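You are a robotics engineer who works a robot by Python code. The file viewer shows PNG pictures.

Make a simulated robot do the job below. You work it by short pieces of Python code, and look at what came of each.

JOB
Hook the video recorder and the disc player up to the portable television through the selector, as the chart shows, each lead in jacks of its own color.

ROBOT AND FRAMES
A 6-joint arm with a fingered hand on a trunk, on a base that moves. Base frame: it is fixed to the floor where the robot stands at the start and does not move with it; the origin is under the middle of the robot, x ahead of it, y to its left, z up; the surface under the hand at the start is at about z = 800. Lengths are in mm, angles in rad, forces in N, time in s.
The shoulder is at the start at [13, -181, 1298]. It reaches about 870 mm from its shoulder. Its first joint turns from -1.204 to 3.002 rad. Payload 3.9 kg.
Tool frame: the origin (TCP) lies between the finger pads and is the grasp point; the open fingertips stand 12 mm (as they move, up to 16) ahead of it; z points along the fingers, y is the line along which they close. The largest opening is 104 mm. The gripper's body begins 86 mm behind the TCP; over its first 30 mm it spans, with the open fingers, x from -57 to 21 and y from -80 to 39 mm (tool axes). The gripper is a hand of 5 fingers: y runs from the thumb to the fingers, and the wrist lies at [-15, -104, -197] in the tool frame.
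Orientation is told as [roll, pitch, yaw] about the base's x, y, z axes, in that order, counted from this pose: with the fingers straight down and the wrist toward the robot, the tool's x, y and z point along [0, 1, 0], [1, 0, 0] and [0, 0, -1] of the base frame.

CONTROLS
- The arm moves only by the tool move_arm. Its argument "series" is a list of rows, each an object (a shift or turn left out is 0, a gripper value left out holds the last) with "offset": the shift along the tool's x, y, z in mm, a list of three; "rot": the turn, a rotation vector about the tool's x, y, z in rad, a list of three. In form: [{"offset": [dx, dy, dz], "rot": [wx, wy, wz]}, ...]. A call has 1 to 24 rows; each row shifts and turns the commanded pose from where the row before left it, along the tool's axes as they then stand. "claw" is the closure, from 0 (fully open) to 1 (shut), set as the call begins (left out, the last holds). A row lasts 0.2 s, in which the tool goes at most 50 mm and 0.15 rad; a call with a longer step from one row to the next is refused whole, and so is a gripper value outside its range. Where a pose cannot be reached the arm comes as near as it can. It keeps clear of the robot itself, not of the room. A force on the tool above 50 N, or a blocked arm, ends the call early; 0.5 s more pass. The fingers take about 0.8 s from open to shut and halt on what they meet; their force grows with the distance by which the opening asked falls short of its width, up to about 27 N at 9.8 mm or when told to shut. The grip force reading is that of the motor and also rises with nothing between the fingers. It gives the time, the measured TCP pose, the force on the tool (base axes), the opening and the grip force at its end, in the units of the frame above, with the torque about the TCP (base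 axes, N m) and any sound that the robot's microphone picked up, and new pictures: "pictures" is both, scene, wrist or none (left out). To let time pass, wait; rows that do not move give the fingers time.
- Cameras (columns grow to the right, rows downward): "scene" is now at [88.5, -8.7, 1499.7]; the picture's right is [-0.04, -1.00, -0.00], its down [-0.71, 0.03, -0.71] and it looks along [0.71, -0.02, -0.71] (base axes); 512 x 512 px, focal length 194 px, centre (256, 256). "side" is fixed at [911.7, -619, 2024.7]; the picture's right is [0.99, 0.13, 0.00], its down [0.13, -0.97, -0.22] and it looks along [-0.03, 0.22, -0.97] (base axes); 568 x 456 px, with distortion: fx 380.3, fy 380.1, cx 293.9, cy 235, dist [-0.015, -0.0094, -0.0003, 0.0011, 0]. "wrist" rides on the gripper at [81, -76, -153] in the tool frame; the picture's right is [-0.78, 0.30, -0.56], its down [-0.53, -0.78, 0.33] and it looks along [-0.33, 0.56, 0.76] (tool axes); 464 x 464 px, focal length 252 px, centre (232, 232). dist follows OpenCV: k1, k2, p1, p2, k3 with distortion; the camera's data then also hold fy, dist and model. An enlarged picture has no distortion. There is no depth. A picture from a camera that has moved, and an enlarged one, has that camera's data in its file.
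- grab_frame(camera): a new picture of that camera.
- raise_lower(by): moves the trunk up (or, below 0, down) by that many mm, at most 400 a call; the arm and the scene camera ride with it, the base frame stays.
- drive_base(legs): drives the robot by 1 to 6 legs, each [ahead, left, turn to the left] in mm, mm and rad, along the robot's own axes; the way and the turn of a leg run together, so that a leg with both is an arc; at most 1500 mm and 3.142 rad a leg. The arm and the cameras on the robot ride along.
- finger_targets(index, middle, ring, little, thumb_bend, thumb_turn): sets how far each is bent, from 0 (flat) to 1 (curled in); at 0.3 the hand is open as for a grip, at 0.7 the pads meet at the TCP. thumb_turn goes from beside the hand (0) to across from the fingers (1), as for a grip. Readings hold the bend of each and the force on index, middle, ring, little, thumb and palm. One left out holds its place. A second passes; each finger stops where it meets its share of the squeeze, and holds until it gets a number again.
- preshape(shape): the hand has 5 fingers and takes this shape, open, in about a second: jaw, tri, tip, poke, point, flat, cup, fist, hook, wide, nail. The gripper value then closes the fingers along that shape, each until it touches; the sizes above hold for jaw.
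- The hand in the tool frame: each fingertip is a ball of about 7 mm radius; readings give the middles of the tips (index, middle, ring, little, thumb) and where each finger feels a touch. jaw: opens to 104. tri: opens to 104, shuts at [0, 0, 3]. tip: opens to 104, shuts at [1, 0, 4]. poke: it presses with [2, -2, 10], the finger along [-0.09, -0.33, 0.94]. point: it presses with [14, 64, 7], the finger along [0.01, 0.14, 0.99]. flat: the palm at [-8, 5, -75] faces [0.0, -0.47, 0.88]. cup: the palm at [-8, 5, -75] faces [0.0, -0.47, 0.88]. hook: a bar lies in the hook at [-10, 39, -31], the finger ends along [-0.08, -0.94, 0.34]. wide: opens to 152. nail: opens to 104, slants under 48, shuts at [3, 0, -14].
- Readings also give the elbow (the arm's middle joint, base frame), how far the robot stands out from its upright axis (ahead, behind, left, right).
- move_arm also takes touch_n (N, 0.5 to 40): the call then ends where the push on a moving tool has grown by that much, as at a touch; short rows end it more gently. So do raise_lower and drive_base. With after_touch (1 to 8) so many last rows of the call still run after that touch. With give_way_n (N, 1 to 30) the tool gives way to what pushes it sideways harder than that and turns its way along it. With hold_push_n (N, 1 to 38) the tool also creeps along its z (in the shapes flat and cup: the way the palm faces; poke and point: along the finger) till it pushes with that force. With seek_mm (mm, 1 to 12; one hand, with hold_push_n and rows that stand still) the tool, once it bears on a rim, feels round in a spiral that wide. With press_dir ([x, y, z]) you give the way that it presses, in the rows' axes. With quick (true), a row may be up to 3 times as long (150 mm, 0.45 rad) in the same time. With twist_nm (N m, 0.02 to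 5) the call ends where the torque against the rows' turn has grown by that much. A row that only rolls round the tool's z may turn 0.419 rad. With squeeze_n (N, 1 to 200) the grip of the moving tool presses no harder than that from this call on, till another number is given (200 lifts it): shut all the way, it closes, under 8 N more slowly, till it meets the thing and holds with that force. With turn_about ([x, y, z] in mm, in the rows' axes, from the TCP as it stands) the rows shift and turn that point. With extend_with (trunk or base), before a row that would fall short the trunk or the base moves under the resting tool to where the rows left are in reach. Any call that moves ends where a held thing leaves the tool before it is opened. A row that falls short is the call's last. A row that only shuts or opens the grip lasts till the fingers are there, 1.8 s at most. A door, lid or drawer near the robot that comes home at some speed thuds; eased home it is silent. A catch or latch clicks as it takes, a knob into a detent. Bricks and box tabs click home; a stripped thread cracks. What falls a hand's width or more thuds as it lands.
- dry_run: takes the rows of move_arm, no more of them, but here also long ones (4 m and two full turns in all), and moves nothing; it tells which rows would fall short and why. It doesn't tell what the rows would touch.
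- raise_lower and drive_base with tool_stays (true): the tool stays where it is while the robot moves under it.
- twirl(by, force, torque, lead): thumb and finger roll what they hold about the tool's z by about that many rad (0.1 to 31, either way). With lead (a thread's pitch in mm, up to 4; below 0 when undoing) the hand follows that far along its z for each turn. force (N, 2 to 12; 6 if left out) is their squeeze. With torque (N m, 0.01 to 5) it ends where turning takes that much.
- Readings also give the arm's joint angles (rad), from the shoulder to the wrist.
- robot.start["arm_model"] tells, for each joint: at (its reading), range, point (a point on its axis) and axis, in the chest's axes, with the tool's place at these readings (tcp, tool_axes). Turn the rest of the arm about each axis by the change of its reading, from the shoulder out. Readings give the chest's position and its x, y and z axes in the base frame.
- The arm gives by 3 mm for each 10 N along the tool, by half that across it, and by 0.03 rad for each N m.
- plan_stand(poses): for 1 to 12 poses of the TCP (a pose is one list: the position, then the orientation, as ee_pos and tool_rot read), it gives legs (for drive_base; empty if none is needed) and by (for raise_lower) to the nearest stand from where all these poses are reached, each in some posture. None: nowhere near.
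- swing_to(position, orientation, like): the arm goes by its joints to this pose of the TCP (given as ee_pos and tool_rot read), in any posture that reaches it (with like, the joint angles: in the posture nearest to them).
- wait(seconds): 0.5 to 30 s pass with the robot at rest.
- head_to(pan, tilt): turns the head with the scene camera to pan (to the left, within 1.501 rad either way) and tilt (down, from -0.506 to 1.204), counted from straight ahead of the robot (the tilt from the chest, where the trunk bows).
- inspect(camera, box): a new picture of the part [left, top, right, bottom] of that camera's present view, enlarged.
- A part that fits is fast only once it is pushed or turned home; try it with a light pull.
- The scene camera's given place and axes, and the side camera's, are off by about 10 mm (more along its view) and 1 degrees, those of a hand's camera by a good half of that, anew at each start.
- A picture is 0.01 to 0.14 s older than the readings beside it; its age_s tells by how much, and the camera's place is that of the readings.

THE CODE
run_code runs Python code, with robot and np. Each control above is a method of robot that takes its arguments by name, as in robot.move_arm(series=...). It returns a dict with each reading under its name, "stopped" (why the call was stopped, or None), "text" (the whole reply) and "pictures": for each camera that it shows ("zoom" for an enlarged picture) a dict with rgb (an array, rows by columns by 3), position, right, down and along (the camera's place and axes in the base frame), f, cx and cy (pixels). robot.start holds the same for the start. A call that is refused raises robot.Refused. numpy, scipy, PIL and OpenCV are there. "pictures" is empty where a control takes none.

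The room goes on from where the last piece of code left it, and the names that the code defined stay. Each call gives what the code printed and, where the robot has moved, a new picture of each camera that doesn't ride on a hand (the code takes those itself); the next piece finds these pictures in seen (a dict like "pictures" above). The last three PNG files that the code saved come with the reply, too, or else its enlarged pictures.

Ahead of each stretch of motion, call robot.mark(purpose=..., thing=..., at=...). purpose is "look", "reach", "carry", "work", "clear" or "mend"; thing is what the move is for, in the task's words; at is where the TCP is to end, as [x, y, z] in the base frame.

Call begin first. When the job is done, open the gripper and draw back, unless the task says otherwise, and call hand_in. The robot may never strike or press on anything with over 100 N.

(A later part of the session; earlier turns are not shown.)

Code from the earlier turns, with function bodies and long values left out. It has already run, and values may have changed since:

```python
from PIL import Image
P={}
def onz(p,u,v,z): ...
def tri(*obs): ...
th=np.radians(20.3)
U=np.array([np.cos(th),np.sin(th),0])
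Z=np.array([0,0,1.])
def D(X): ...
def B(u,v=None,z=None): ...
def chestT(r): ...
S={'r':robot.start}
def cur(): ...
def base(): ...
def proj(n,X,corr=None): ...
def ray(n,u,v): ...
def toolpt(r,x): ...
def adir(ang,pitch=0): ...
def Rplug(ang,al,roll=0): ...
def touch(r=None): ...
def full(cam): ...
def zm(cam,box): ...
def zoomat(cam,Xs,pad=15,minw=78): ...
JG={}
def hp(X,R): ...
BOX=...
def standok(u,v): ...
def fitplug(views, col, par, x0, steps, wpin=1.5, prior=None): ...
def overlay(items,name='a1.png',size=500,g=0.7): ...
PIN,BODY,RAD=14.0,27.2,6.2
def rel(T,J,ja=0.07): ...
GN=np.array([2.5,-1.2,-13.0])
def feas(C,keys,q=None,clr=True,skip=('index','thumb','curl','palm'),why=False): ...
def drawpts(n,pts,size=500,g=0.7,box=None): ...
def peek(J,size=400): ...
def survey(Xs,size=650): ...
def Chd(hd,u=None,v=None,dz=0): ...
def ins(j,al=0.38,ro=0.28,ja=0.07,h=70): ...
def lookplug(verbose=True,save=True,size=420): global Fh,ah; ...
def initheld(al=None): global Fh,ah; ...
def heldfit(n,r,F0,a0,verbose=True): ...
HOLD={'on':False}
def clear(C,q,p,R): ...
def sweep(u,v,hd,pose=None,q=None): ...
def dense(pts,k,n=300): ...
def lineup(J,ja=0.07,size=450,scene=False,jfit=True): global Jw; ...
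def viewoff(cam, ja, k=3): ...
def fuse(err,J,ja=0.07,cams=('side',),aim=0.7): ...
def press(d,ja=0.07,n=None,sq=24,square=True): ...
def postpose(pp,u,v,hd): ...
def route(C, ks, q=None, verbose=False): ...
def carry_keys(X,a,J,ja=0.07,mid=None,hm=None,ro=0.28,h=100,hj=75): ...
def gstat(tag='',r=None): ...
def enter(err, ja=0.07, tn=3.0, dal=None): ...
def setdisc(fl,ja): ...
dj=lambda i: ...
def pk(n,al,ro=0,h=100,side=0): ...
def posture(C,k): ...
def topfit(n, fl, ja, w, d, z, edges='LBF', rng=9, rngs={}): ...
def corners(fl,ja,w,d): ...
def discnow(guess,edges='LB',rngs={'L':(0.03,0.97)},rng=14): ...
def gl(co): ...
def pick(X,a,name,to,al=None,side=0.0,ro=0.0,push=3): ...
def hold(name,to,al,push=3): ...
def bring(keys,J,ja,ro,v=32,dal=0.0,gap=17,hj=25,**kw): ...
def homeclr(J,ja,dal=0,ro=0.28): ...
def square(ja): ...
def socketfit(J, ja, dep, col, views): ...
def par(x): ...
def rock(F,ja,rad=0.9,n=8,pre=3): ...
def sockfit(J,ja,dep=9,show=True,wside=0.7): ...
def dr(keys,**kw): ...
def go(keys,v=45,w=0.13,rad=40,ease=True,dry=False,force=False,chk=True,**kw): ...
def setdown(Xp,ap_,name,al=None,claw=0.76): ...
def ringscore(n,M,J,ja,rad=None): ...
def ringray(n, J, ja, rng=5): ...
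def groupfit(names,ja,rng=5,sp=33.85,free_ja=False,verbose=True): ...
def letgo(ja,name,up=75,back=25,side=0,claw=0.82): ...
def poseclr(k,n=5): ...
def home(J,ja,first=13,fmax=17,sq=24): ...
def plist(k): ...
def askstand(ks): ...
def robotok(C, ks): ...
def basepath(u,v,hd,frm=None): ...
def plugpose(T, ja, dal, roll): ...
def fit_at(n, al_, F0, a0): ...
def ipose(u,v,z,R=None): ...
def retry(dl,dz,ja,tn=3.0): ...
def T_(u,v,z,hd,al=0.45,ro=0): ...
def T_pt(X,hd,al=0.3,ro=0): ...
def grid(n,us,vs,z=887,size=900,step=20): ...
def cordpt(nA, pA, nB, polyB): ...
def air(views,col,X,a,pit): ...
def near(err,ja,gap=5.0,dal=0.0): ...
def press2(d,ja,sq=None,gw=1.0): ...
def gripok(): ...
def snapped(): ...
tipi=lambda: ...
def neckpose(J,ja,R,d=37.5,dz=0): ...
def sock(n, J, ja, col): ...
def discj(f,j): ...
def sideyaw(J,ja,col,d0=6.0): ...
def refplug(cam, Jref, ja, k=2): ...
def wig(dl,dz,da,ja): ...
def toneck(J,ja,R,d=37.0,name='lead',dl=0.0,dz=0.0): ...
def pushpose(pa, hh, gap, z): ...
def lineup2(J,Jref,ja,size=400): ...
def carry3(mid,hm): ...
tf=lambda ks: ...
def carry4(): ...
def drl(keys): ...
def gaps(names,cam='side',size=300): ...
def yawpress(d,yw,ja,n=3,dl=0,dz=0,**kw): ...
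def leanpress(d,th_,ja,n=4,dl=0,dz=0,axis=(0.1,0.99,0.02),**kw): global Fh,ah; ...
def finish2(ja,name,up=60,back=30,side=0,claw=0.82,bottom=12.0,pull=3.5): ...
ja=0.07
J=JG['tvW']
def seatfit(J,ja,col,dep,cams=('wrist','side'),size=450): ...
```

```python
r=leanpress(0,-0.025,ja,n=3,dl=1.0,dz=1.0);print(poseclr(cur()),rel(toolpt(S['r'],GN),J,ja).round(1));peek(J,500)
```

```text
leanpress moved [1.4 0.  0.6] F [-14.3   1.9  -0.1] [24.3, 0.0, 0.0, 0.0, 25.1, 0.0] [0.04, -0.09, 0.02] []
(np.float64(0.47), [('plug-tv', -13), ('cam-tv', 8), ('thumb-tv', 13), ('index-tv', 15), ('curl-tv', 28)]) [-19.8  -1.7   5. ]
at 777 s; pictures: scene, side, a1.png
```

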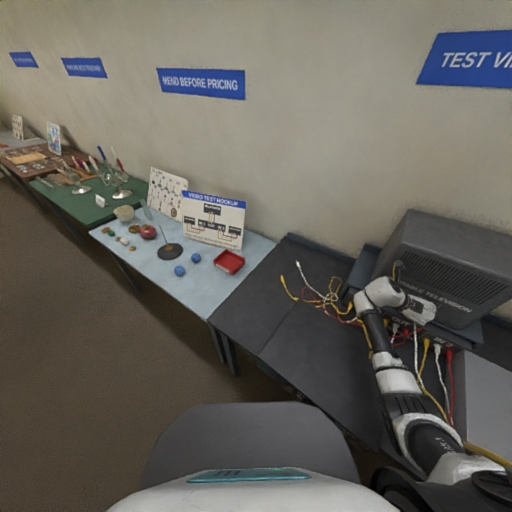

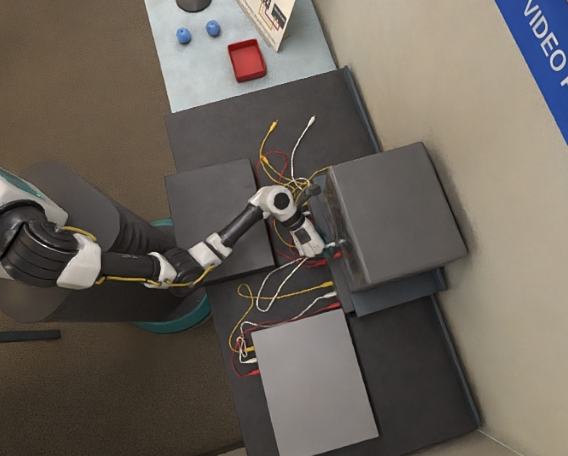

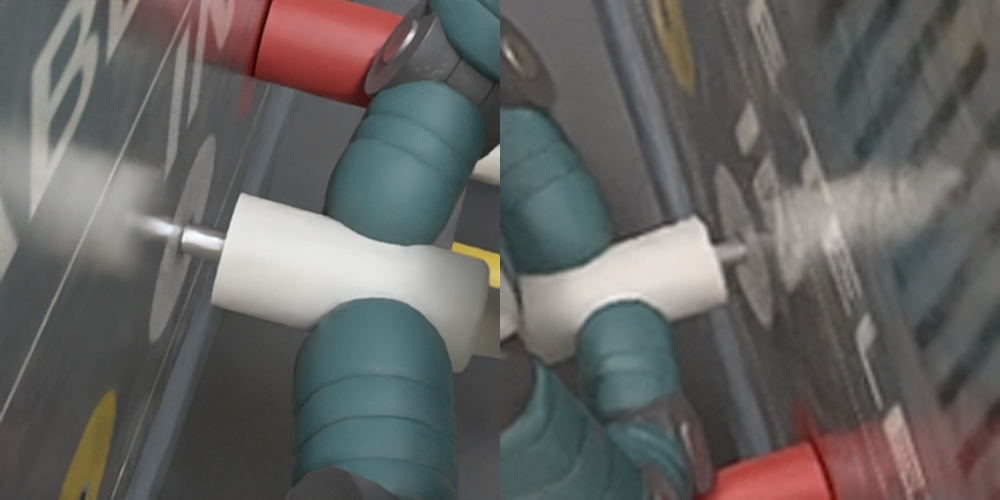

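```python
print(touch())
r=leanpress(0,0.0,ja,n=3,dl=1.5,dz=1.0);print(poseclr(cur()),rel(toolpt(S['r'],GN),J,ja).round(1),touch());peek(J,500)
```

```text
['touch: [[2.8, 3.3, -9.8], -, -, -, [1.8, -8.4, -9.9]]']
leanpress moved [0.1 0.8 0.6] F [-11.2  -1.    0.1] [23.6, 0.1, 0.0, 0.0, 23.9, 0.0] [0.01, -0.06, 0.02] []
(np.float64(0.46), [('plug-tv', -13), ('cam-tv', 7), ('thumb-tv', 13), ('index-tv', 15), ('curl-tv', 28)]) [-19.7  -1.    5.6] ['touch: [[3.3, 3.2, -10.0], -, -, -, [1.5, -8.1, -11.1]]']
at 778 s; pictures: scene, side, a1.png
```

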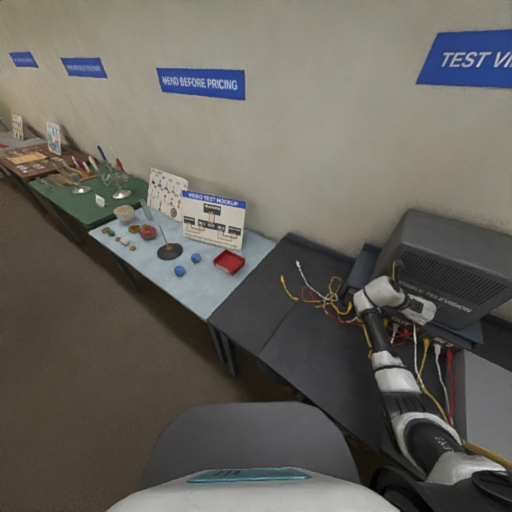

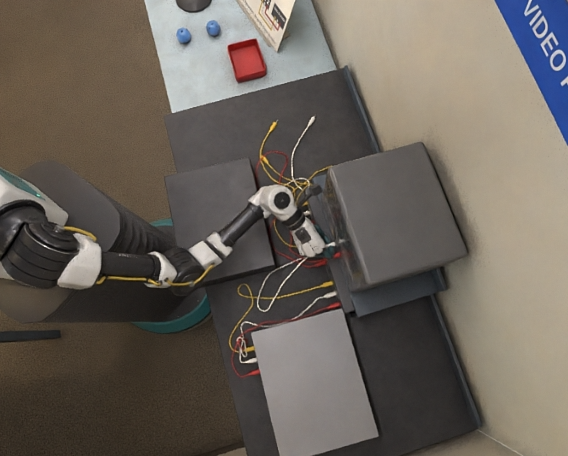

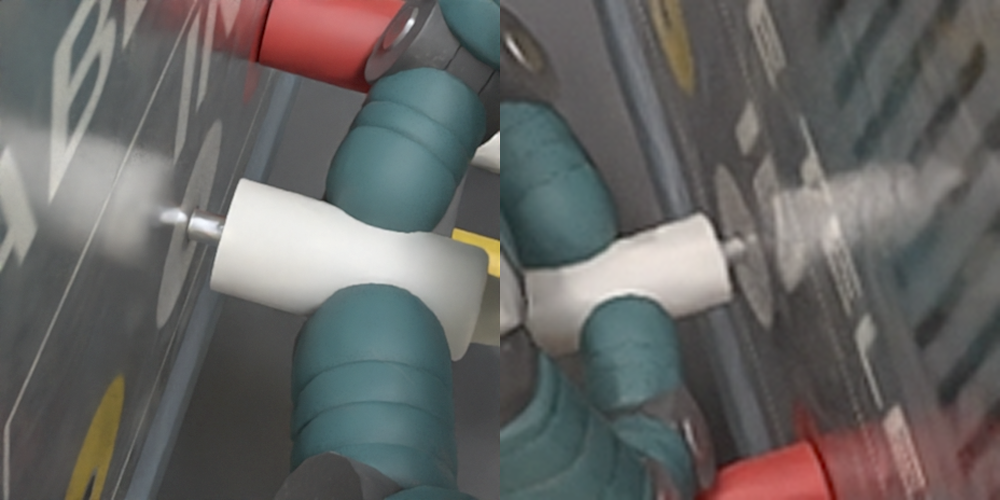

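```python
r=leanpress(2.5,0.0,ja,n=3,dl=0.2,dz=0.0);print(poseclr(cur()),rel(toolpt(S['r'],GN),J,ja).round(1),touch());peek(J,500)
```

```text
leanpress moved [ 2.9  1.3 -0.9] F [-8.  -2.2 -0.8] [23.9, 0.1, 0.1, 0.0, 23.1, 0.1] [-0.03, -0.03, 0.05] ['heard: snap']
(np.float64(0.47), [('plug-tv', -16), ('cam-tv', 4), ('thumb-tv', 10), ('index-tv', 12), ('curl-tv', 25)]) [-16.8   0.4   4.7] ['touch: [[3.3, 3.5, -10.1], -, -, -, [1.6, -8.1, -10.7]]']
at 779 s; pictures: scene, side, a1.png
```

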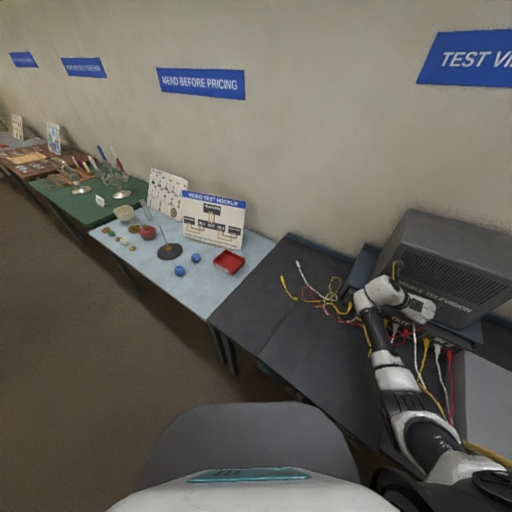

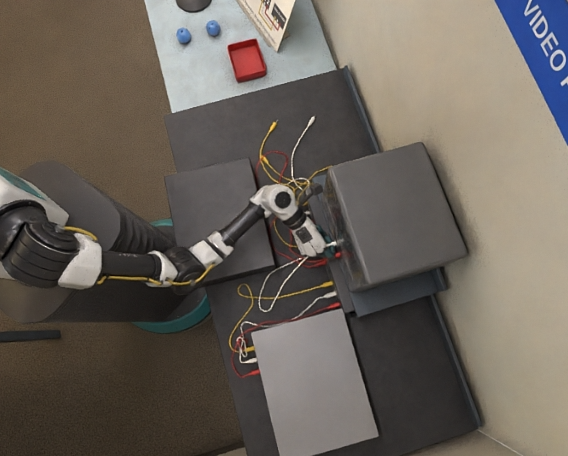

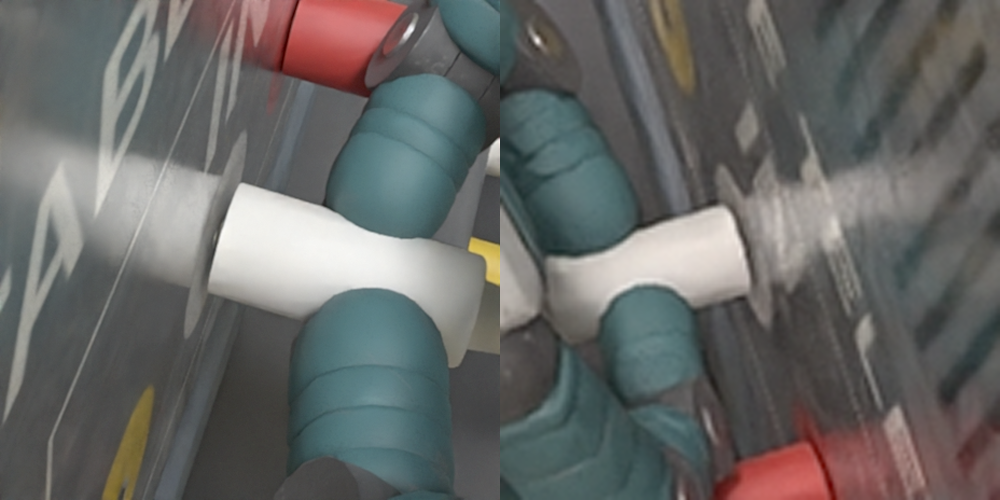

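```python
finish2(ja,'white lead',up=60,back=45,side=10,claw=0.85,bottom=11.5)
Image.fromarray(np.hstack(gaps(['tvW','tvR'],'wrist',400)+gaps(['tvW'],'side',400))).save('a1.png')
```

```text
bottom [-11.3  -1.4  -0.2] []
pull [ 4.8 -3.  -0.6] [15.6, 0.0, 0.0, 0.1, 14.3, 0.1] []
open gap 16.4 [0.0, 0.1, 0.0, 0.1, 0.0, 0.0] [-0.5 -0.4  0.2] []
[]
at 784 s; pictures: scene, side, a1.png
```

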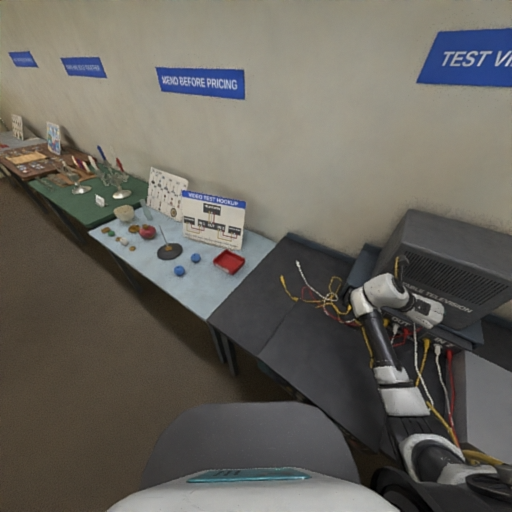

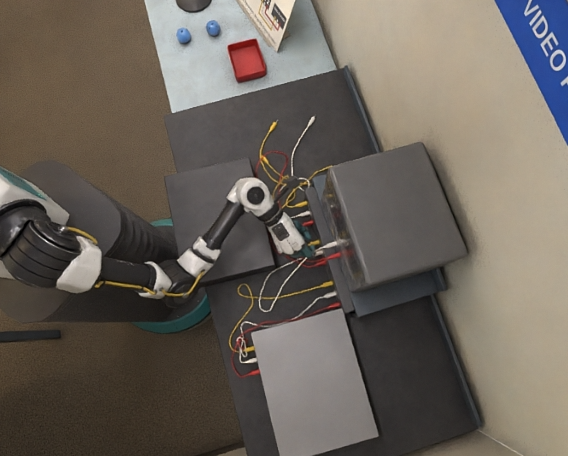

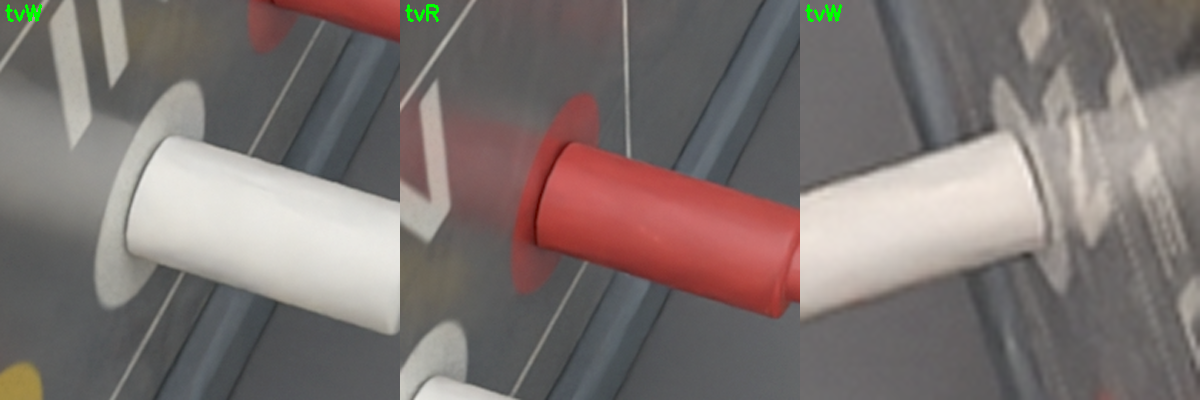

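```python
nd=zm('side',[235,100,365,205]);ns=zoomat('scene',[B(640,-560,806),B(900,-200,806),B(640,-200,806),B(860,-520,806)],pad=5)
Image.fromarray(drawpts(nd,[],850)).save('a1.png');Image.fromarray(drawpts(ns,[],850)).save('a2.png')
n=full('wrist');Image.fromarray(drawpts(n,[],800)).save('a3.png')
```

```text
at 784 s; pictures: a1.png, a2.png, a3.png
```

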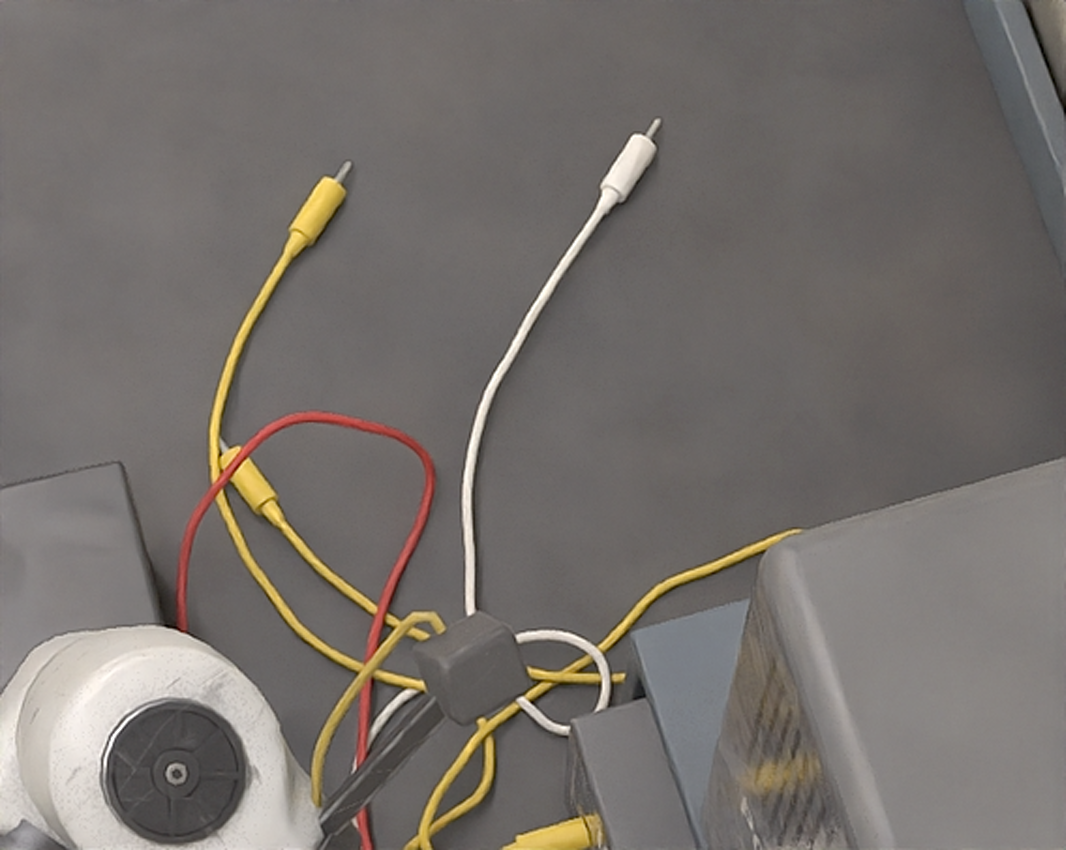

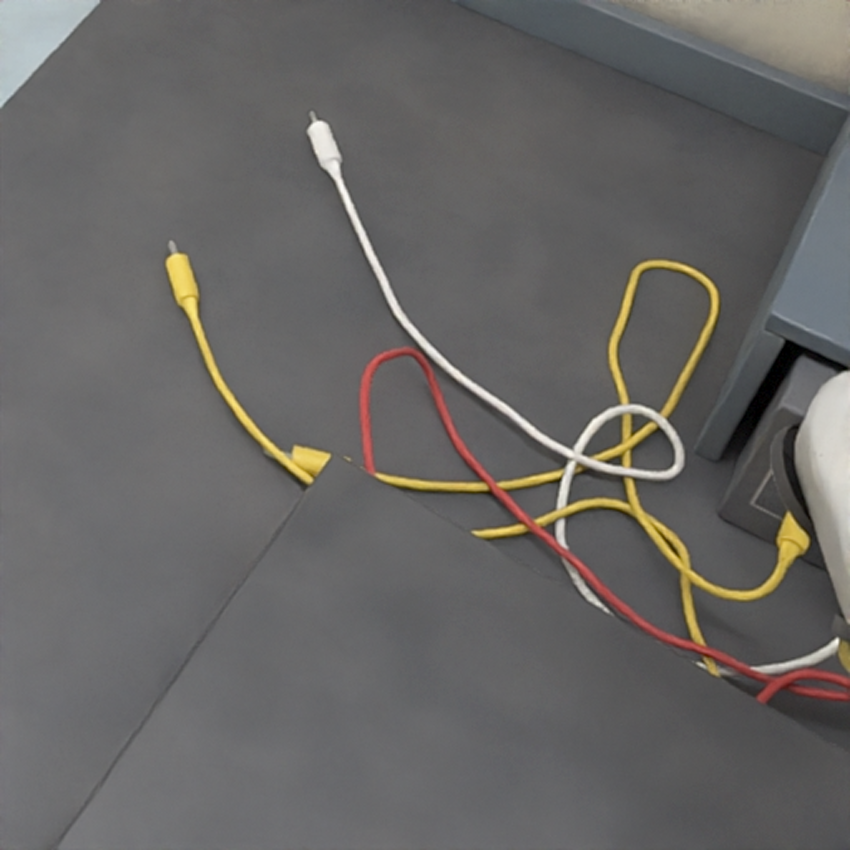

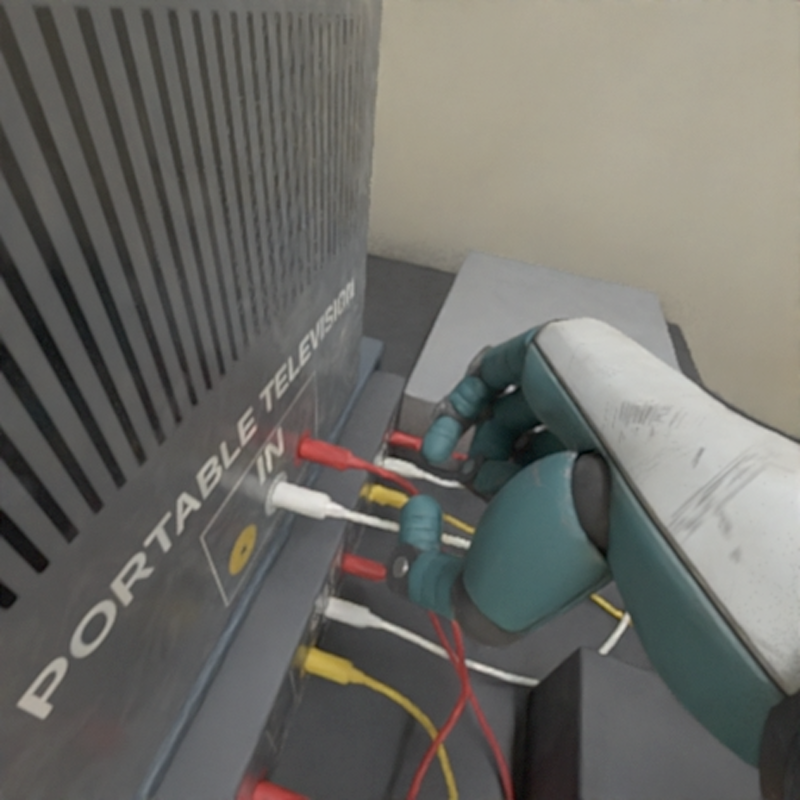

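```python
X=B(710,-500,810)
for k_ in list(P)[-110:]:
    p_=P[k_]
    try:
        uv=proj(k_,X[None])[0];H,W=p_['rgb'].shape[:2]
        if 0<uv[0]<W and 0<uv[1]<H: print(k_,p_['rgb'].shape,round(p_['f']),uv.round())
    except Exception as e: pass
```

```text
d1195 (453, 568, 3) 2236 [165. 198.]
d1197 (453, 568, 3) 2236 [147. 140.]
d1199 (453, 568, 3) 2250 [126.  83.]
d1229 (453, 568, 3) 1253 [340. 320.]
s1231 (512, 512, 3) 743 [305. 266.]
d1239 (453, 568, 3) 1253 [340. 320.]
w1240 (464, 464, 3) 252 [215. 323.]
s1242 (512, 512, 3) 743 [302. 267.]
w1244 (464, 464, 3) 835 [453. 353.]
s1246 (512, 512, 3) 1158 [388. 356.]
d1248 (453, 568, 3) 1444 [363. 182.]
w1249 (464, 464, 3) 252 [147. 254.]
s1267 (512, 512, 3) 1158 [405. 183.]
d1322 (453, 568, 3) 1016 [290. 158.]
s1324 (512, 512, 3) 516 [122. 154.]
s1328 (512, 512, 3) 1158 [208.  58.]
d1331 (456, 568, 3) 380 [286. 198.]
s1332 (512, 512, 3) 194 [334. 312.]
w1333 (464, 464, 3) 252 [227. 199.]
d1399 (453, 568, 3) 1634 [225. 422.]
s1401 (512, 512, 3) 1059 [392. 347.]
at 784 s; pictures: none, as the robot has not moved
```

```python
Image.fromarray(drawpts('d1239',[],900)).save('a1.png');Image.fromarray(drawpts('d1322',[],900)).save('a2.png');Image.fromarray(drawpts('s1324',[],900)).save('a3.png')
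```

```text
at 784 s; pictures: a1.png, a2.png, a3.png
```

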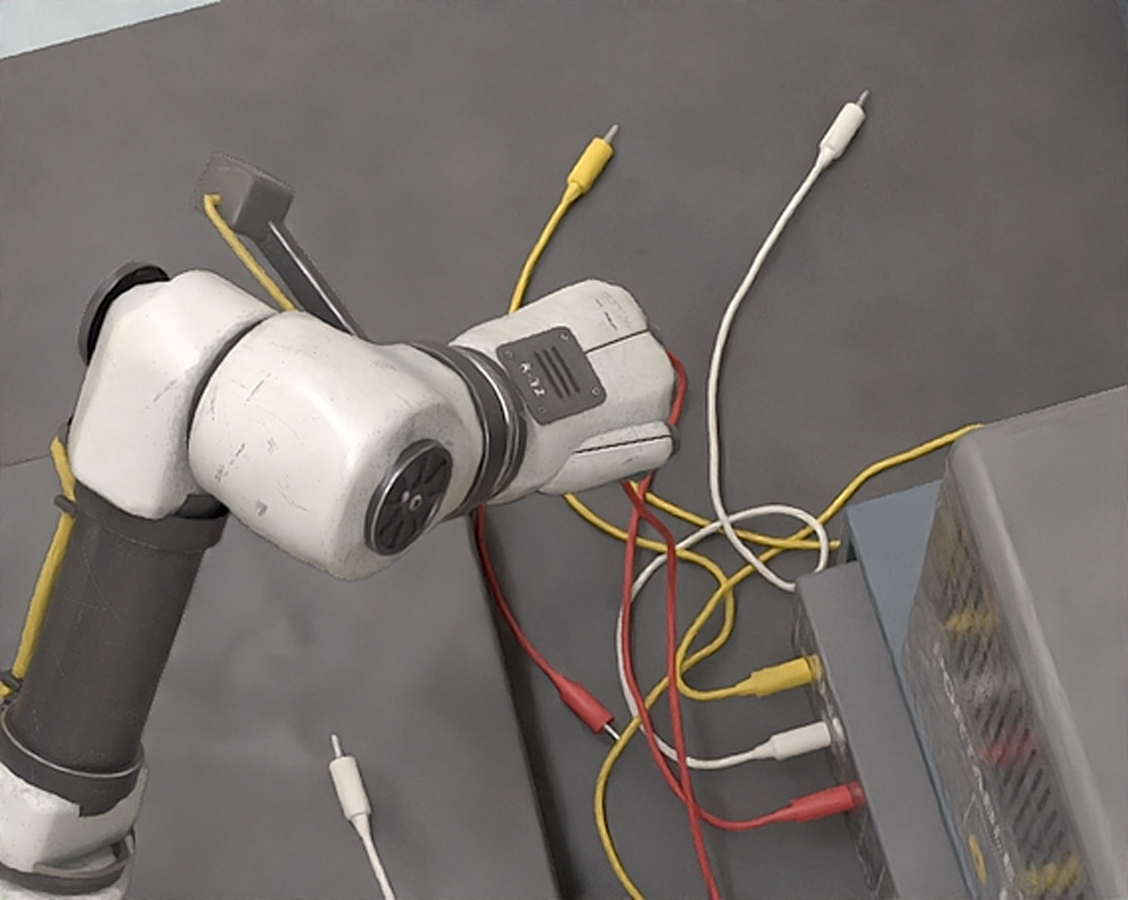

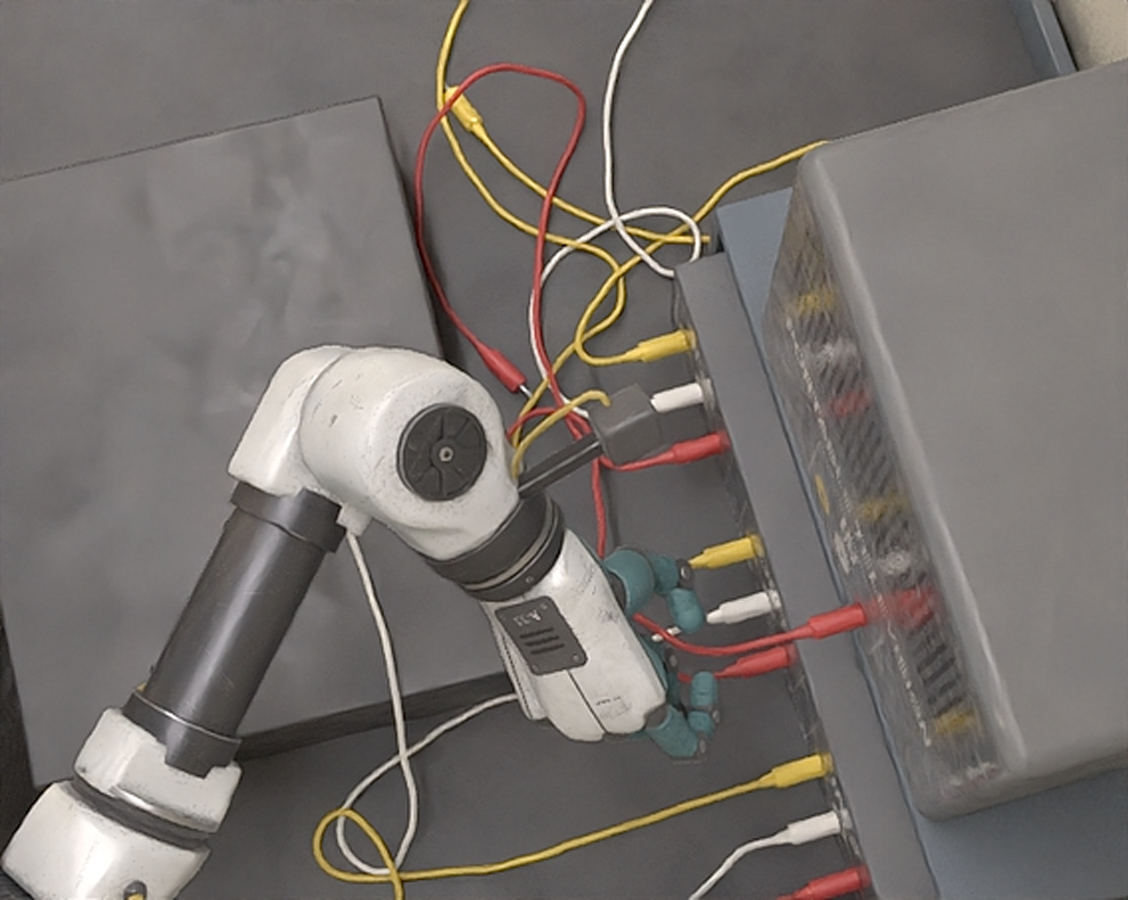

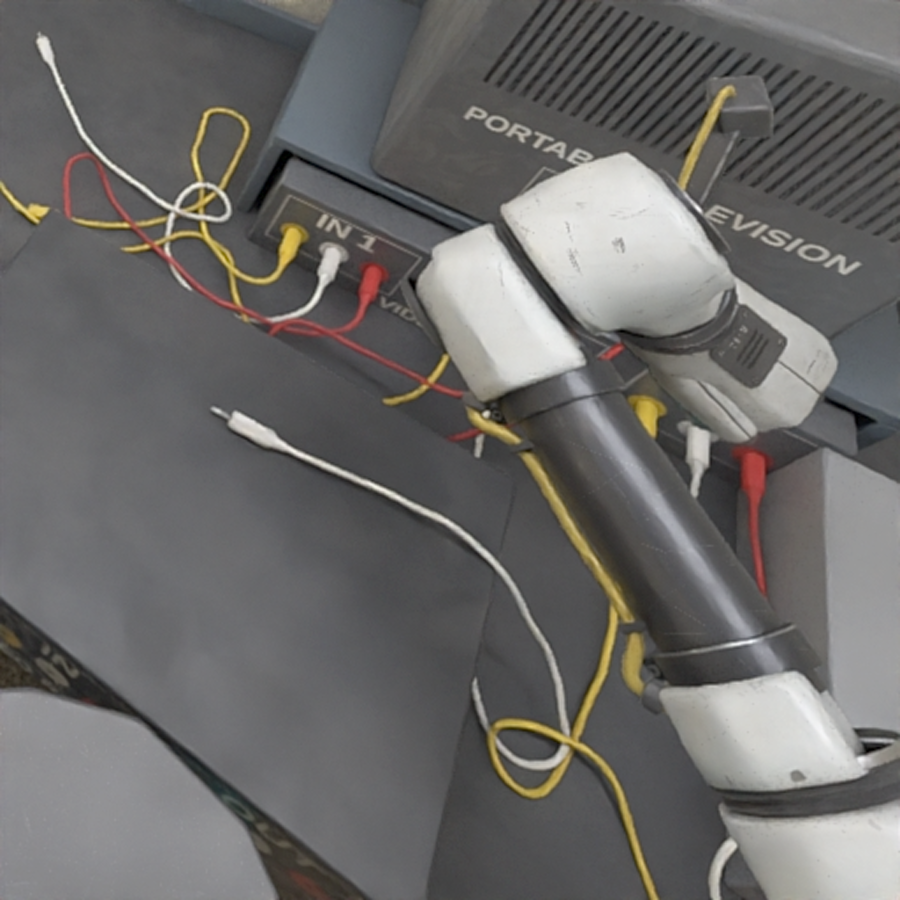

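```python
kd=850/P[nd]['rgb'].shape[0];ks_=850/P[ns]['rgb'].shape[0]
polyS=np.array([(372,472),(366,420),(366,385),(378,360),(405,351),(425,365),(440,405),(460,450),(495,490),(545,538),(600,592),(660,635),(720,660),(770,680)])/ks_
for pA in [(182,620),(186,540),(205,500),(245,450),(290,418),(330,417),(385,430),(420,450),(431,480),(418,535),(395,580),(378,625),(367,690),(362,760)]:
    X,e=cordpt(nd,np.array(pA)/kd,ns,polyS);print(pA,D(X).round(),round(e,1))
# lying plugs
for nm_,pa,pb in (('yA2',(345,165),(297,240)),('wA2',(657,122),(610,198)),('yB1',(222,442),(268,508))):
    A=onz(nd,*(np.array(pa)/kd),806.2);B_=onz(nd,*(np.array(pb)/kd),806.2);d_=D(A)-D(B_);print(nm_,D(A).round(),D(B_).round(),np.degrees(np.arctan2(d_[1],d_[0])).round())
```

```text
(182, 620) [ 633. -558. 1188.] 364.2
(186, 540) [ 639. -538. 1196.] 378.7
(205, 500) [ 647. -529. 1201.] 394.1
(245, 450) [ 661. -519. 1205.] 420.0
(290, 418) [ 675. -513. 1208.] 431.5
(330, 417) [ 687. -515. 1208.] 445.0
(385, 430) [ 701. -522. 1206.] 465.2
(420, 450) [ 710. -529. 1203.] 475.6
(431, 480) [ 711. -537. 1200.] 472.9
(418, 535) [ 705. -550. 1194.] 458.8
(395, 580) [ 695. -560. 1189.] 444.6
(378, 625) [ 688. -571. 1184.] 434.1
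(367, 690) [ 681. -587. 1178.] 427.3
(362, 760) [ 675. -605. 1171.] 428.2
yA2 [ 739. -212.  806.] [ 711. -242.  806.] 48.0
wA2 [ 876. -221.  806.] [ 848. -252.  806.] 48.0
yB1 [ 660. -328.  806.] [ 673. -362.  806.] 111.0
at 784 s; pictures: none, as the robot has not moved
```

```python
def cordpt(nA,pA,nB,polyB,zr=(795,1150)):
    o,d=ray(nA,*pA);ts=np.arange(60,1500,0.5);X=o+ts[:,None]*d;X=X[(X[:,2]>zr[0])&(X[:,2]<zr[1])];uv=proj(nB,X);pb=np.array(polyB,float)
    pts=np.vstack([np.linspace(pb[i],pb[i+1],40) for i in range(len(pb)-1)])
    dd=np.linalg.norm(uv[:,None]-pts[None],axis=2).min(1);i=dd.argmin();return X[i],dd[i]
for pA in [(186,540),(205,500),(245,450),(290,418),(330,417),(385,430),(420,450),(431,480),(418,535),(395,580),(378,625),(367,690),(362,760)]:
    X,e=cordpt(nd,np.array(pA)/kd,ns,polyS[:6] if pA[0]<400 and pA[1]<545 else polyS[4:],(800,930));print(pA,D(X).round(),round(e,1))
# check of the two cameras against each other on the lying plugs
for pa,pb in (((345,165),(172,243)),((657,122),(312,112))):
    X,e=tri((nd,*(np.array(pa)/kd)),(ns,*(np.array(pb)/ks_)));print(D(X).round(1),e)
```

```text
(186, 540) [ 637. -391.  858.] 18.7
(205, 500) [ 648. -376.  860.] 0.3
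(245, 450) [ 668. -361.  866.] 0.1
(290, 418) [ 688. -365.  894.] 0.1
(330, 417) [ 705. -350.  856.] 0.1
(385, 430) [ 729. -342.  816.] 0.2
(420, 450) [ 740. -359.  826.] 0.1
(431, 480) [ 743. -367.  814.] 0.2
(418, 535) [ 733. -385.  802.] 0.2
(395, 580) [ 719. -404.  803.] 0.4
(378, 625) [ 708. -424.  808.] 0.3
(367, 690) [ 697. -452.  811.] 0.3
(362, 760) [ 689. -481.  810.] 0.2
[ 738.6 -213.6  809.9] [0.4, 0.4]
[ 876.  -222.2  808.6] [0.4, 0.4]
at 784 s; pictures: none, as the robot has not moved
```

```python
print(D(BOX['desk']['o']),D(base()[0]),base()[1]-th,chestT(S['r'])[:3,3], D(chestT(S['r'])[:3,3]))
```

```text
[350. -98.   0.] [ 104.34 -548.36    0.  ] 0.6996981618451512 [ 274.3 -505.  1344.6] [  82.06 -568.8  1344.6 ]
at 784 s; pictures: none, as the robot has not moved
```

```python
import copy,time
REC0=copy.deepcopy(BOX['rec']);HOLD['on']=False
RECP=copy.deepcopy(REC0);RECP['o']=REC0['o']+U*94
jr=0.008
for i,c in enumerate('YWR'): JG['r'+c]=B(445+2.0+0.27*i,-625.5-33.85*i,841)
def hrange(C,u,v,z,al=0.45,hs=range(-90,215,10),m0=0.12):
    ok=[h for h in hs if feas(C,[T_(u,v,z+60,h,al),T_(u,v,z,h,al)])[0]>m0];return (min(ok),max(ok)) if ok else None
BOX['rec']=RECP;t0=time.time();out=[]
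try:
  for u in (20,70,120):
    for v in (-240,-300,-360,-420,-480):
      if not standok(u,v): continue
      for hd in (-0.2,0.05,0.3,0.55):
        for dz in (-60,5):
            C=Chd(hd,u,v,dz);m=min(feas(C,ins(j,0.42,0.25,jr,110))[0] for j in('rY','rR'))
            if m>0.15: out.append((round(m,2),u,v,hd,dz))
finally: BOX['rec']=REC0
print(time.time()-t0);print(sorted(out,reverse=True))
```

```text
1.9374661445617676
[(np.float64(0.45), 20, -240, -0.2, 5), (np.float64(0.43), 70, -240, -0.2, 5), (np.float64(0.4), 20, -240, 0.05, 5), (np.float64(0.38), 20, -300, 0.05, 5), (np.float64(0.32), 20, -360, 0.05, 5), (np.float64(0.29), 70, -300, -0.2, 5), (np.float64(0.27), 120, -300, -0.2, 5), (np.float64(0.27), 20, -300, -0.2, 5), (np.float64(0.25), 20, -240, -0.2, -60), (np.float64(0.25), 20, -300, -0.2, -60), (np.float64(0.24), 70, -300, 0.05, 5), (np.float64(0.24), 70, -360, 0.05, 5), (np.float64(0.23), 70, -240, -0.2, -60), (np.float64(0.23), 70, -300, -0.2, -60), (np.float64(0.22), 20, -420, 0.3, 5), (np.float64(0.16), 20, -360, 0.05, -60)]
at 784 s; pictures: none, as the robot has not moved
```

```python
BOX['rec']=RECP;out=[]
try:
  for u in (-80,-30,20,70,120):
    for v in (-120,-180,-240,-300,-360,-420,-480):
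      if not standok(u,v): continue
      for hd in (-0.45,-0.2,0.05,0.3,0.55):
            C=Chd(hd,u,v,5);m=min(feas(C,ins(j,0.42,0.25,jr,110))[0] for j in('rY','rR'))
            if m>0.3: out.append((round(float(m),2),u,v,hd))
  for o in sorted(out,reverse=True):
    C=Chd(o[3],o[1],o[2],5);print(o,'top',hrange(C,560,-650,901),'topL',hrange(C,520,-440,901),'left',hrange(C,430,-200,806),hrange(C,560,-270,806))
finally: BOX['rec']=REC0
```

```text
(0.7, -30, -120, 0.05) top (-10, 50) topL (-50, 120) left (80, 160) (10, 70)
(0.6, 70, -120, -0.2) top (-30, 70) topL (0, 140) left (120, 130) None
(0.59, 20, -120, -0.2) top (-10, 50) topL (-50, 120) left (120, 160) (70, 70)
(0.57, -30, -180, 0.05) top (-20, 70) topL (-40, 130) left (100, 160) (50, 70)
(0.55, -80, -180, 0.05) top (10, 50) topL (-20, 110) left (90, 130) (60, 70)
(0.54, -30, -180, -0.2) top (10, 50) topL (30, 110) left None None
(0.51, 20, -180, -0.2) top (-20, 70) topL (40, 130) left None None
(0.5, 70, -120, -0.45) top (-10, 50) topL (50, 120) left None None
(0.49, 70, -180, -0.2) top (-40, 90) topL (40, 140) left None None
(0.46, -80, -240, 0.05) top (0, 70) topL (-20, 120) left (120, 130) None
(0.45, 20, -240, -0.2) top (-30, 90) topL (60, 140) left None None
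(0.44, -30, -240, 0.05) top (-30, 90) topL (-40, 140) left (130, 130) None
(0.43, 70, -240, -0.2) top (-50, 100) topL (70, 140) left None None
(0.42, -30, -240, -0.2) top (0, 70) topL (60, 120) left None None
(0.41, -80, -300, 0.05) top (-10, 80) topL (30, 130) left None None
(0.4, 20, -240, 0.05) top (-50, 100) topL (20, 150) left (170, 180) None
(0.4, -30, -120, -0.2) top None topL (-30, 100) left (110, 130) (70, 70)
(0.4, -80, -120, 0.05) top None topL (-20, 100) left (70, 130) (40, 70)
(0.4, -80, -240, -0.2) top None topL (60, 100) left None None
(0.39, -80, -300, 0.3) top (-30, 100) topL (-30, 140) left (100, 130) (50, 70)
(0.38, 70, -180, -0.45) top (-20, 70) topL (80, 130) left None None
(0.38, 20, -300, 0.05) top (-50, 120) topL (50, 150) left None None
(0.38, -30, -300, 0.05) top (-30, 100) topL (40, 150) left None None
(0.37, -80, -360, 0.05) top (-10, 90) topL (60, 130) left None None
(0.35, -30, -360, 0.05) top (-30, 110) topL (70, 150) left None None
(0.34, 20, -120, -0.45) top None topL (50, 100) left None None
(0.34, 20, -180, -0.45) top (10, 50) topL (80, 110) left None None
(0.32, 20, -360, 0.05) top (-50, 130) topL (80, 160) left None None
at 784 s; pictures: none, as the robot has not moved
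```

```python
def pk(u,v,z,h,al=0.45): return [T_(u,v,z+70,h,al),T_(u,v,z,h,al)]
Jy=JG['tvY'];tvk=[hp(Jy-adir(0.07)*75+Z*20,Rplug(0.09,0.55,-0.22)),hp(Jy-adir(0.07)*22,Rplug(0.09,0.58,-0.22))]
tasks={'yA2':pk(718,-235,806,48),'wA2':pk(855,-244,806,48),'yB1':pk(670,-356,806,111),'cage':pk(690,-352,858,60,0.3),'tv':tvk}
out=[]
for u in (60,100,125):
  for v in (-240,-300,-360,-420,-480,-548):
    if not standok(u,v): continue
    for hd in (0.3,0.5,0.7,0.9):
      for dz in (-120,-60,0):
        C=Chd(hd,u,v,dz);ms={k_:feas(C,t,skip=('index','thumb','curl','palm','cam'))[0] for k_,t in tasks.items()}
        out.append((round(float(min(ms.values())),2),u,v,hd,dz,{k_:round(float(x),2) for k_,x in ms.items()}))
for o in sorted(out,key=lambda o:-o[0])[:12]: print(o)
print([o for o in out if o[1:5]==(100,-548,0.7,0)])
print('no wA2');
for o in sorted(out,key=lambda o:-min(v_ for k_,v_ in o[5].items() if k_!='wA2'))[:8]: print(o)
```

```text
(-0.1, 100, -240, 0.3, -120, {'yA2': 0.15, 'wA2': -0.07, 'yB1': -0.1, 'cage': -0.02, 'tv': 0.57})
(-0.1, 100, -240, 0.5, -60, {'yA2': 0.38, 'wA2': 0.02, 'yB1': -0.1, 'cage': 0.51, 'tv': 0.45})
(-0.1, 125, -300, 0.5, -60, {'yA2': 0.22, 'wA2': 0.07, 'yB1': -0.1, 'cage': 0.38, 'tv': 0.47})
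(-0.18, 60, -240, 0.5, -120, {'yA2': 0.32, 'wA2': -0.18, 'yB1': -0.1, 'cage': 0.07, 'tv': 0.51})
(-0.21, 125, -360, 0.5, -120, {'yA2': 0.09, 'wA2': 0.15, 'yB1': -0.21, 'cage': -0.17, 'tv': 0.23})
(-0.22, 100, -300, 0.5, -120, {'yA2': 0.2, 'wA2': 0.2, 'yB1': -0.1, 'cage': -0.22, 'tv': 0.4})
(-1.0, 60, -240, 0.3, -120, {'yA2': 0.2, 'wA2': -1.0, 'yB1': -0.1, 'cage': 0.15, 'tv': 0.58})
(-1.0, 60, -240, 0.3, -60, {'yA2': 0.22, 'wA2': -1.0, 'yB1': -0.1, 'cage': 0.47, 'tv': 0.41})
(-1.0, 60, -240, 0.3, 0, {'yA2': 0.15, 'wA2': -1.0, 'yB1': -0.1, 'cage': 0.46, 'tv': 0.09})
(-1.0, 60, -240, 0.5, -60, {'yA2': 0.43, 'wA2': -1.0, 'yB1': -0.1, 'cage': 0.61, 'tv': 0.59})
(-1.0, 60, -240, 0.5, 0, {'yA2': 0.43, 'wA2': -1.0, 'yB1': -0.1, 'cage': 0.67, 'tv': 0.44})
(-1.0, 60, -240, 0.7, -120, {'yA2': -0.18, 'wA2': 0.41, 'yB1': -1.0, 'cage': 0.26, 'tv': -1.0})
[(-1.0, 100, -548, 0.7, 0, {'yA2': -1.0, 'wA2': -1.0, 'yB1': -0.1, 'cage': 0.24, 'tv': 0.33})]
no wA2
(-1.0, 60, -240, 0.3, -120, {'yA2': 0.2, 'wA2': -1.0, 'yB1': -0.1, 'cage': 0.15, 'tv': 0.58})
(-1.0, 60, -240, 0.3, -60, {'yA2': 0.22, 'wA2': -1.0, 'yB1': -0.1, 'cage': 0.47, 'tv': 0.41})
(-1.0, 60, -240, 0.3, 0, {'yA2': 0.15, 'wA2': -1.0, 'yB1': -0.1, 'cage': 0.46, 'tv': 0.09})
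(-0.18, 60, -240, 0.5, -120, {'yA2': 0.32, 'wA2': -0.18, 'yB1': -0.1, 'cage': 0.07, 'tv': 0.51})
(-1.0, 60, -240, 0.5, -60, {'yA2': 0.43, 'wA2': -1.0, 'yB1': -0.1, 'cage': 0.61, 'tv': 0.59})
(-1.0, 60, -240, 0.5, 0, {'yA2': 0.43, 'wA2': -1.0, 'yB1': -0.1, 'cage': 0.67, 'tv': 0.44})
(-1.0, 60, -240, 0.7, 0, {'yA2': 0.61, 'wA2': -1.0, 'yB1': -0.1, 'cage': 0.67, 'tv': 0.16})
(-1.0, 60, -300, 0.3, -120, {'yA2': 0.1, 'wA2': -1.0, 'yB1': -0.1, 'cage': 0.23, 'tv': 0.47})
at 784 s; pictures: none, as the robot has not moved
```

```python
tasks={'yA2':pk(718,-235,806,48),'wA2':pk(855,-244,806,50),'yB1':pk(668,-350,806,135),'cage':pk(690,-352,858,60,0.3),'tv':tvk,
 'layR':[T_(560,-620,1080,100,0.3),T_(430,-450,930,130,0.3)],'parkY':pk(480,-440,901,110)}
out=[]
for u in (60,80,100,125):
  for v in (-200,-240,-270,-300,-360):
    if not standok(u,v): continue
    for hd in (0.4,0.5,0.6,0.7,0.8):
        ms={}
        for k_,t in tasks.items():
            ms[k_]=max((round(float(feas(Chd(hd,u,v,dz),t,skip=('index','thumb','curl','palm','cam'))[0]),2),dz) for dz in (-150,-100,-50,0))
        out.append((min(m[0] for m in ms.values()),u,v,hd,ms))
for o in sorted(out,key=lambda o:-o[0])[:10]: print(o)
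```

```text
(-1.0, 60, -200, 0.4, {'yA2': (0.41, 0), 'wA2': (0.03, -150), 'yB1': (0.21, -100), 'cage': (0.67, -50), 'tv': (0.59, -150), 'layR': (-1.0, 0), 'parkY': (-1.0, 0)})
(-1.0, 60, -200, 0.5, {'yA2': (0.5, 0), 'wA2': (0.3, -150), 'yB1': (0.21, -100), 'cage': (0.67, 0), 'tv': (0.55, -50), 'layR': (-1.0, 0), 'parkY': (-1.0, 0)})
(-1.0, 60, -200, 0.6, {'yA2': (0.61, -50), 'wA2': (0.49, -150), 'yB1': (0.21, -100), 'cage': (0.67, 0), 'tv': (0.45, 0), 'layR': (-1.0, 0), 'parkY': (-1.0, 0)})
(-1.0, 60, -200, 0.7, {'yA2': (0.68, 0), 'wA2': (0.42, -100), 'yB1': (0.21, -100), 'cage': (0.67, 0), 'tv': (-1.0, 0), 'layR': (-1.0, 0), 'parkY': (-1.0, 0)})
(-1.0, 60, -200, 0.8, {'yA2': (0.78, 0), 'wA2': (0.56, -100), 'yB1': (0.19, -50), 'cage': (0.26, 0), 'tv': (-1.0, 0), 'layR': (-1.0, 0), 'parkY': (-1.0, 0)})
(-1.0, 60, -240, 0.4, {'yA2': (0.33, 0), 'wA2': (-1.0, 0), 'yB1': (0.21, -100), 'cage': (0.59, -50), 'tv': (0.59, -100), 'layR': (-1.0, 0), 'parkY': (-1.0, 0)})
(-1.0, 60, -240, 0.5, {'yA2': (0.43, 0), 'wA2': (0.17, -150), 'yB1': (0.21, -50), 'cage': (0.67, 0), 'tv': (0.59, -50), 'layR': (-1.0, 0), 'parkY': (-1.0, 0)})
(-1.0, 60, -240, 0.6, {'yA2': (0.53, -50), 'wA2': (0.39, -150), 'yB1': (0.21, -50), 'cage': (0.67, 0), 'tv': (0.56, 0), 'layR': (-1.0, 0), 'parkY': (-1.0, 0)})
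(-1.0, 60, -240, 0.7, {'yA2': (0.61, 0), 'wA2': (0.32, -100), 'yB1': (0.21, -50), 'cage': (0.67, 0), 'tv': (0.16, 0), 'layR': (-1.0, 0), 'parkY': (-1.0, 0)})
(-1.0, 60, -240, 0.8, {'yA2': (0.7, 0), 'wA2': (0.49, -100), 'yB1': (0.21, -50), 'cage': (0.67, 0), 'tv': (-1.0, 0), 'layR': (-1.0, 0), 'parkY': (-1.0, 0)})
at 784 s; pictures: none, as the robot has not moved
```

```python
for st in ((60,-240,0.6,0),(60,-240,0.5,0),(60,-240,0.3,0),(60,-300,0.6,0),(104,-548,0.7,0),(60,-400,0.5,0),(20,-240,0.05,5)):
    C=Chd(st[2],st[0],st[1],st[3]);print(st)
    for v in (-250,-420,-520,-620,-700):
        print('   v',v,[hrange(C,u,v,910,0.35) for u in (380,460,540,620)])
```

```text
(60, -240, 0.6, 0)
   v -250 [(180, 200), (80, 200), (0, 190), (0, 180)]
   v -420 [(0, 0), (10, 210), (20, 200), (10, 190)]
   v -520 [None, None, (0, 210), (0, 180)]
   v -620 [None, None, (180, 200), (140, 140)]
   v -700 [None, None, None, None]
(60, -240, 0.5, 0)
   v -250 [(170, 190), (90, 180), (50, 180), (0, 180)]
   v -420 [(-10, 210), (0, 210), (10, 190), (0, 180)]
   v -520 [None, (10, 210), (10, 190), (0, 170)]
   v -620 [None, (210, 210), (160, 180), (-20, 140)]
   v -700 [None, (190, 210), (140, 140), (-30, 110)]
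(60, -240, 0.3, 0)
   v -250 [(140, 160), (100, 160), (90, 160), (60, 180)]
   v -420 [(170, 190), (-10, 180), (-10, 170), (-20, 170)]
   v -520 [(-10, 200), (0, 190), (-10, 170), (-20, 150)]
   v -620 [(200, 210), (-10, 180), (-10, 170), (-30, 130)]
   v -700 [(200, 210), (150, 170), (-20, 130), (-50, 110)]
(60, -300, 0.6, 0)
   v -250 [(170, 190), (100, 190), (60, 190), (0, 190)]
   v -420 [(210, 210), (10, 210), (10, 200), (10, 190)]
   v -520 [None, (20, 20), (20, 200), (10, 190)]
   v -620 [None, None, (180, 200), (-10, 160)]
   v -700 [None, None, (170, 190), None]
(104, -548, 0.7, 0)
   v -250 [None, (190, 190), (140, 210), (110, 180)]
   v -420 [(170, 170), (130, 180), (100, 190), (50, 190)]
   v -520 [(200, 200), (160, 200), (60, 200), (10, 190)]
   v -620 [None, (200, 210), (10, 210), (20, 200)]
   v -700 [None, (10, 10), (20, 210), (20, 210)]
(60, -400, 0.5, 0)
   v -250 [None, (140, 170), (120, 180), (90, 180)]
   v -420 [(170, 190), (80, 190), (50, 180), (0, 180)]
   v -520 [(190, 210), (0, 200), (0, 190), (0, 180)]
   v -620 [(0, 0), (10, 210), (10, 190), (0, 180)]
   v -700 [None, (210, 210), (0, 190), (0, 160)]
(20, -240, 0.05, 5)
   v -250 [None, (130, 150), (110, 170), (100, 140)]
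   v -420 [(60, 160), (50, 150), (30, 160), (-20, 130)]
   v -520 [(-30, 170), (-30, 160), (-30, 150), (-20, 120)]
   v -620 [(-20, 160), (-30, 150), (-40, 130), (-20, 100)]
   v -700 [(-20, 160), (-30, 130), (-50, 110), (-10, 80)]
at 784 s; pictures: none, as the robot has not moved
```

```python
ksR=[T_(690,-352,960,60,0.3),T_(690,-352,845,60,0.3),T_(680,-360,950,60,0.3),T_(620,-430,1110,60,0.3),T_(540,-560,1170,65,0.3),T_(562,-670,1165,70,0.3),T_(480,-615,1085,70,0.3),T_(410,-580,990,70,0.3),T_(385,-565,912,70,0.3)]
out=[]
for u in (0,30,60,100):
  for v in (-240,-300,-360,-420):
    if not standok(u,v): continue
    for hd in (0.1,0.2,0.3,0.4,0.5):
      for dz in (-50,0):
        m=feas(Chd(hd,u,v,dz),ksR,why=True);out.append((m,u,v,hd,dz))
for o in sorted(out,key=lambda o:-o[0][0])[:14]: print(o)
```

```text
((0.02, 'lim'), 0, -300, 0.1, -50)
((-0.05, 'lim'), 30, -360, 0.1, 0)
((-0.19, 'lim'), 30, -420, 0.2, 0)
((-1, 'path'), 0, -240, 0.1, -50)
((-1, 'path'), 0, -240, 0.1, 0)
((-1, 'path'), 0, -240, 0.2, -50)
((-1, 'path'), 0, -240, 0.2, 0)
((-1, 'path'), 0, -240, 0.3, -50)
((-1, 'path'), 0, -240, 0.3, 0)
((-1, 'path'), 0, -240, 0.4, -50)
((-1, 'path'), 0, -240, 0.4, 0)
((-1, 'path'), 0, -240, 0.5, -50)
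((-1, 'path'), 0, -240, 0.5, 0)
((-1, 'path'), 0, -300, 0.1, 0)
at 784 s; pictures: none, as the robot has not moved
```

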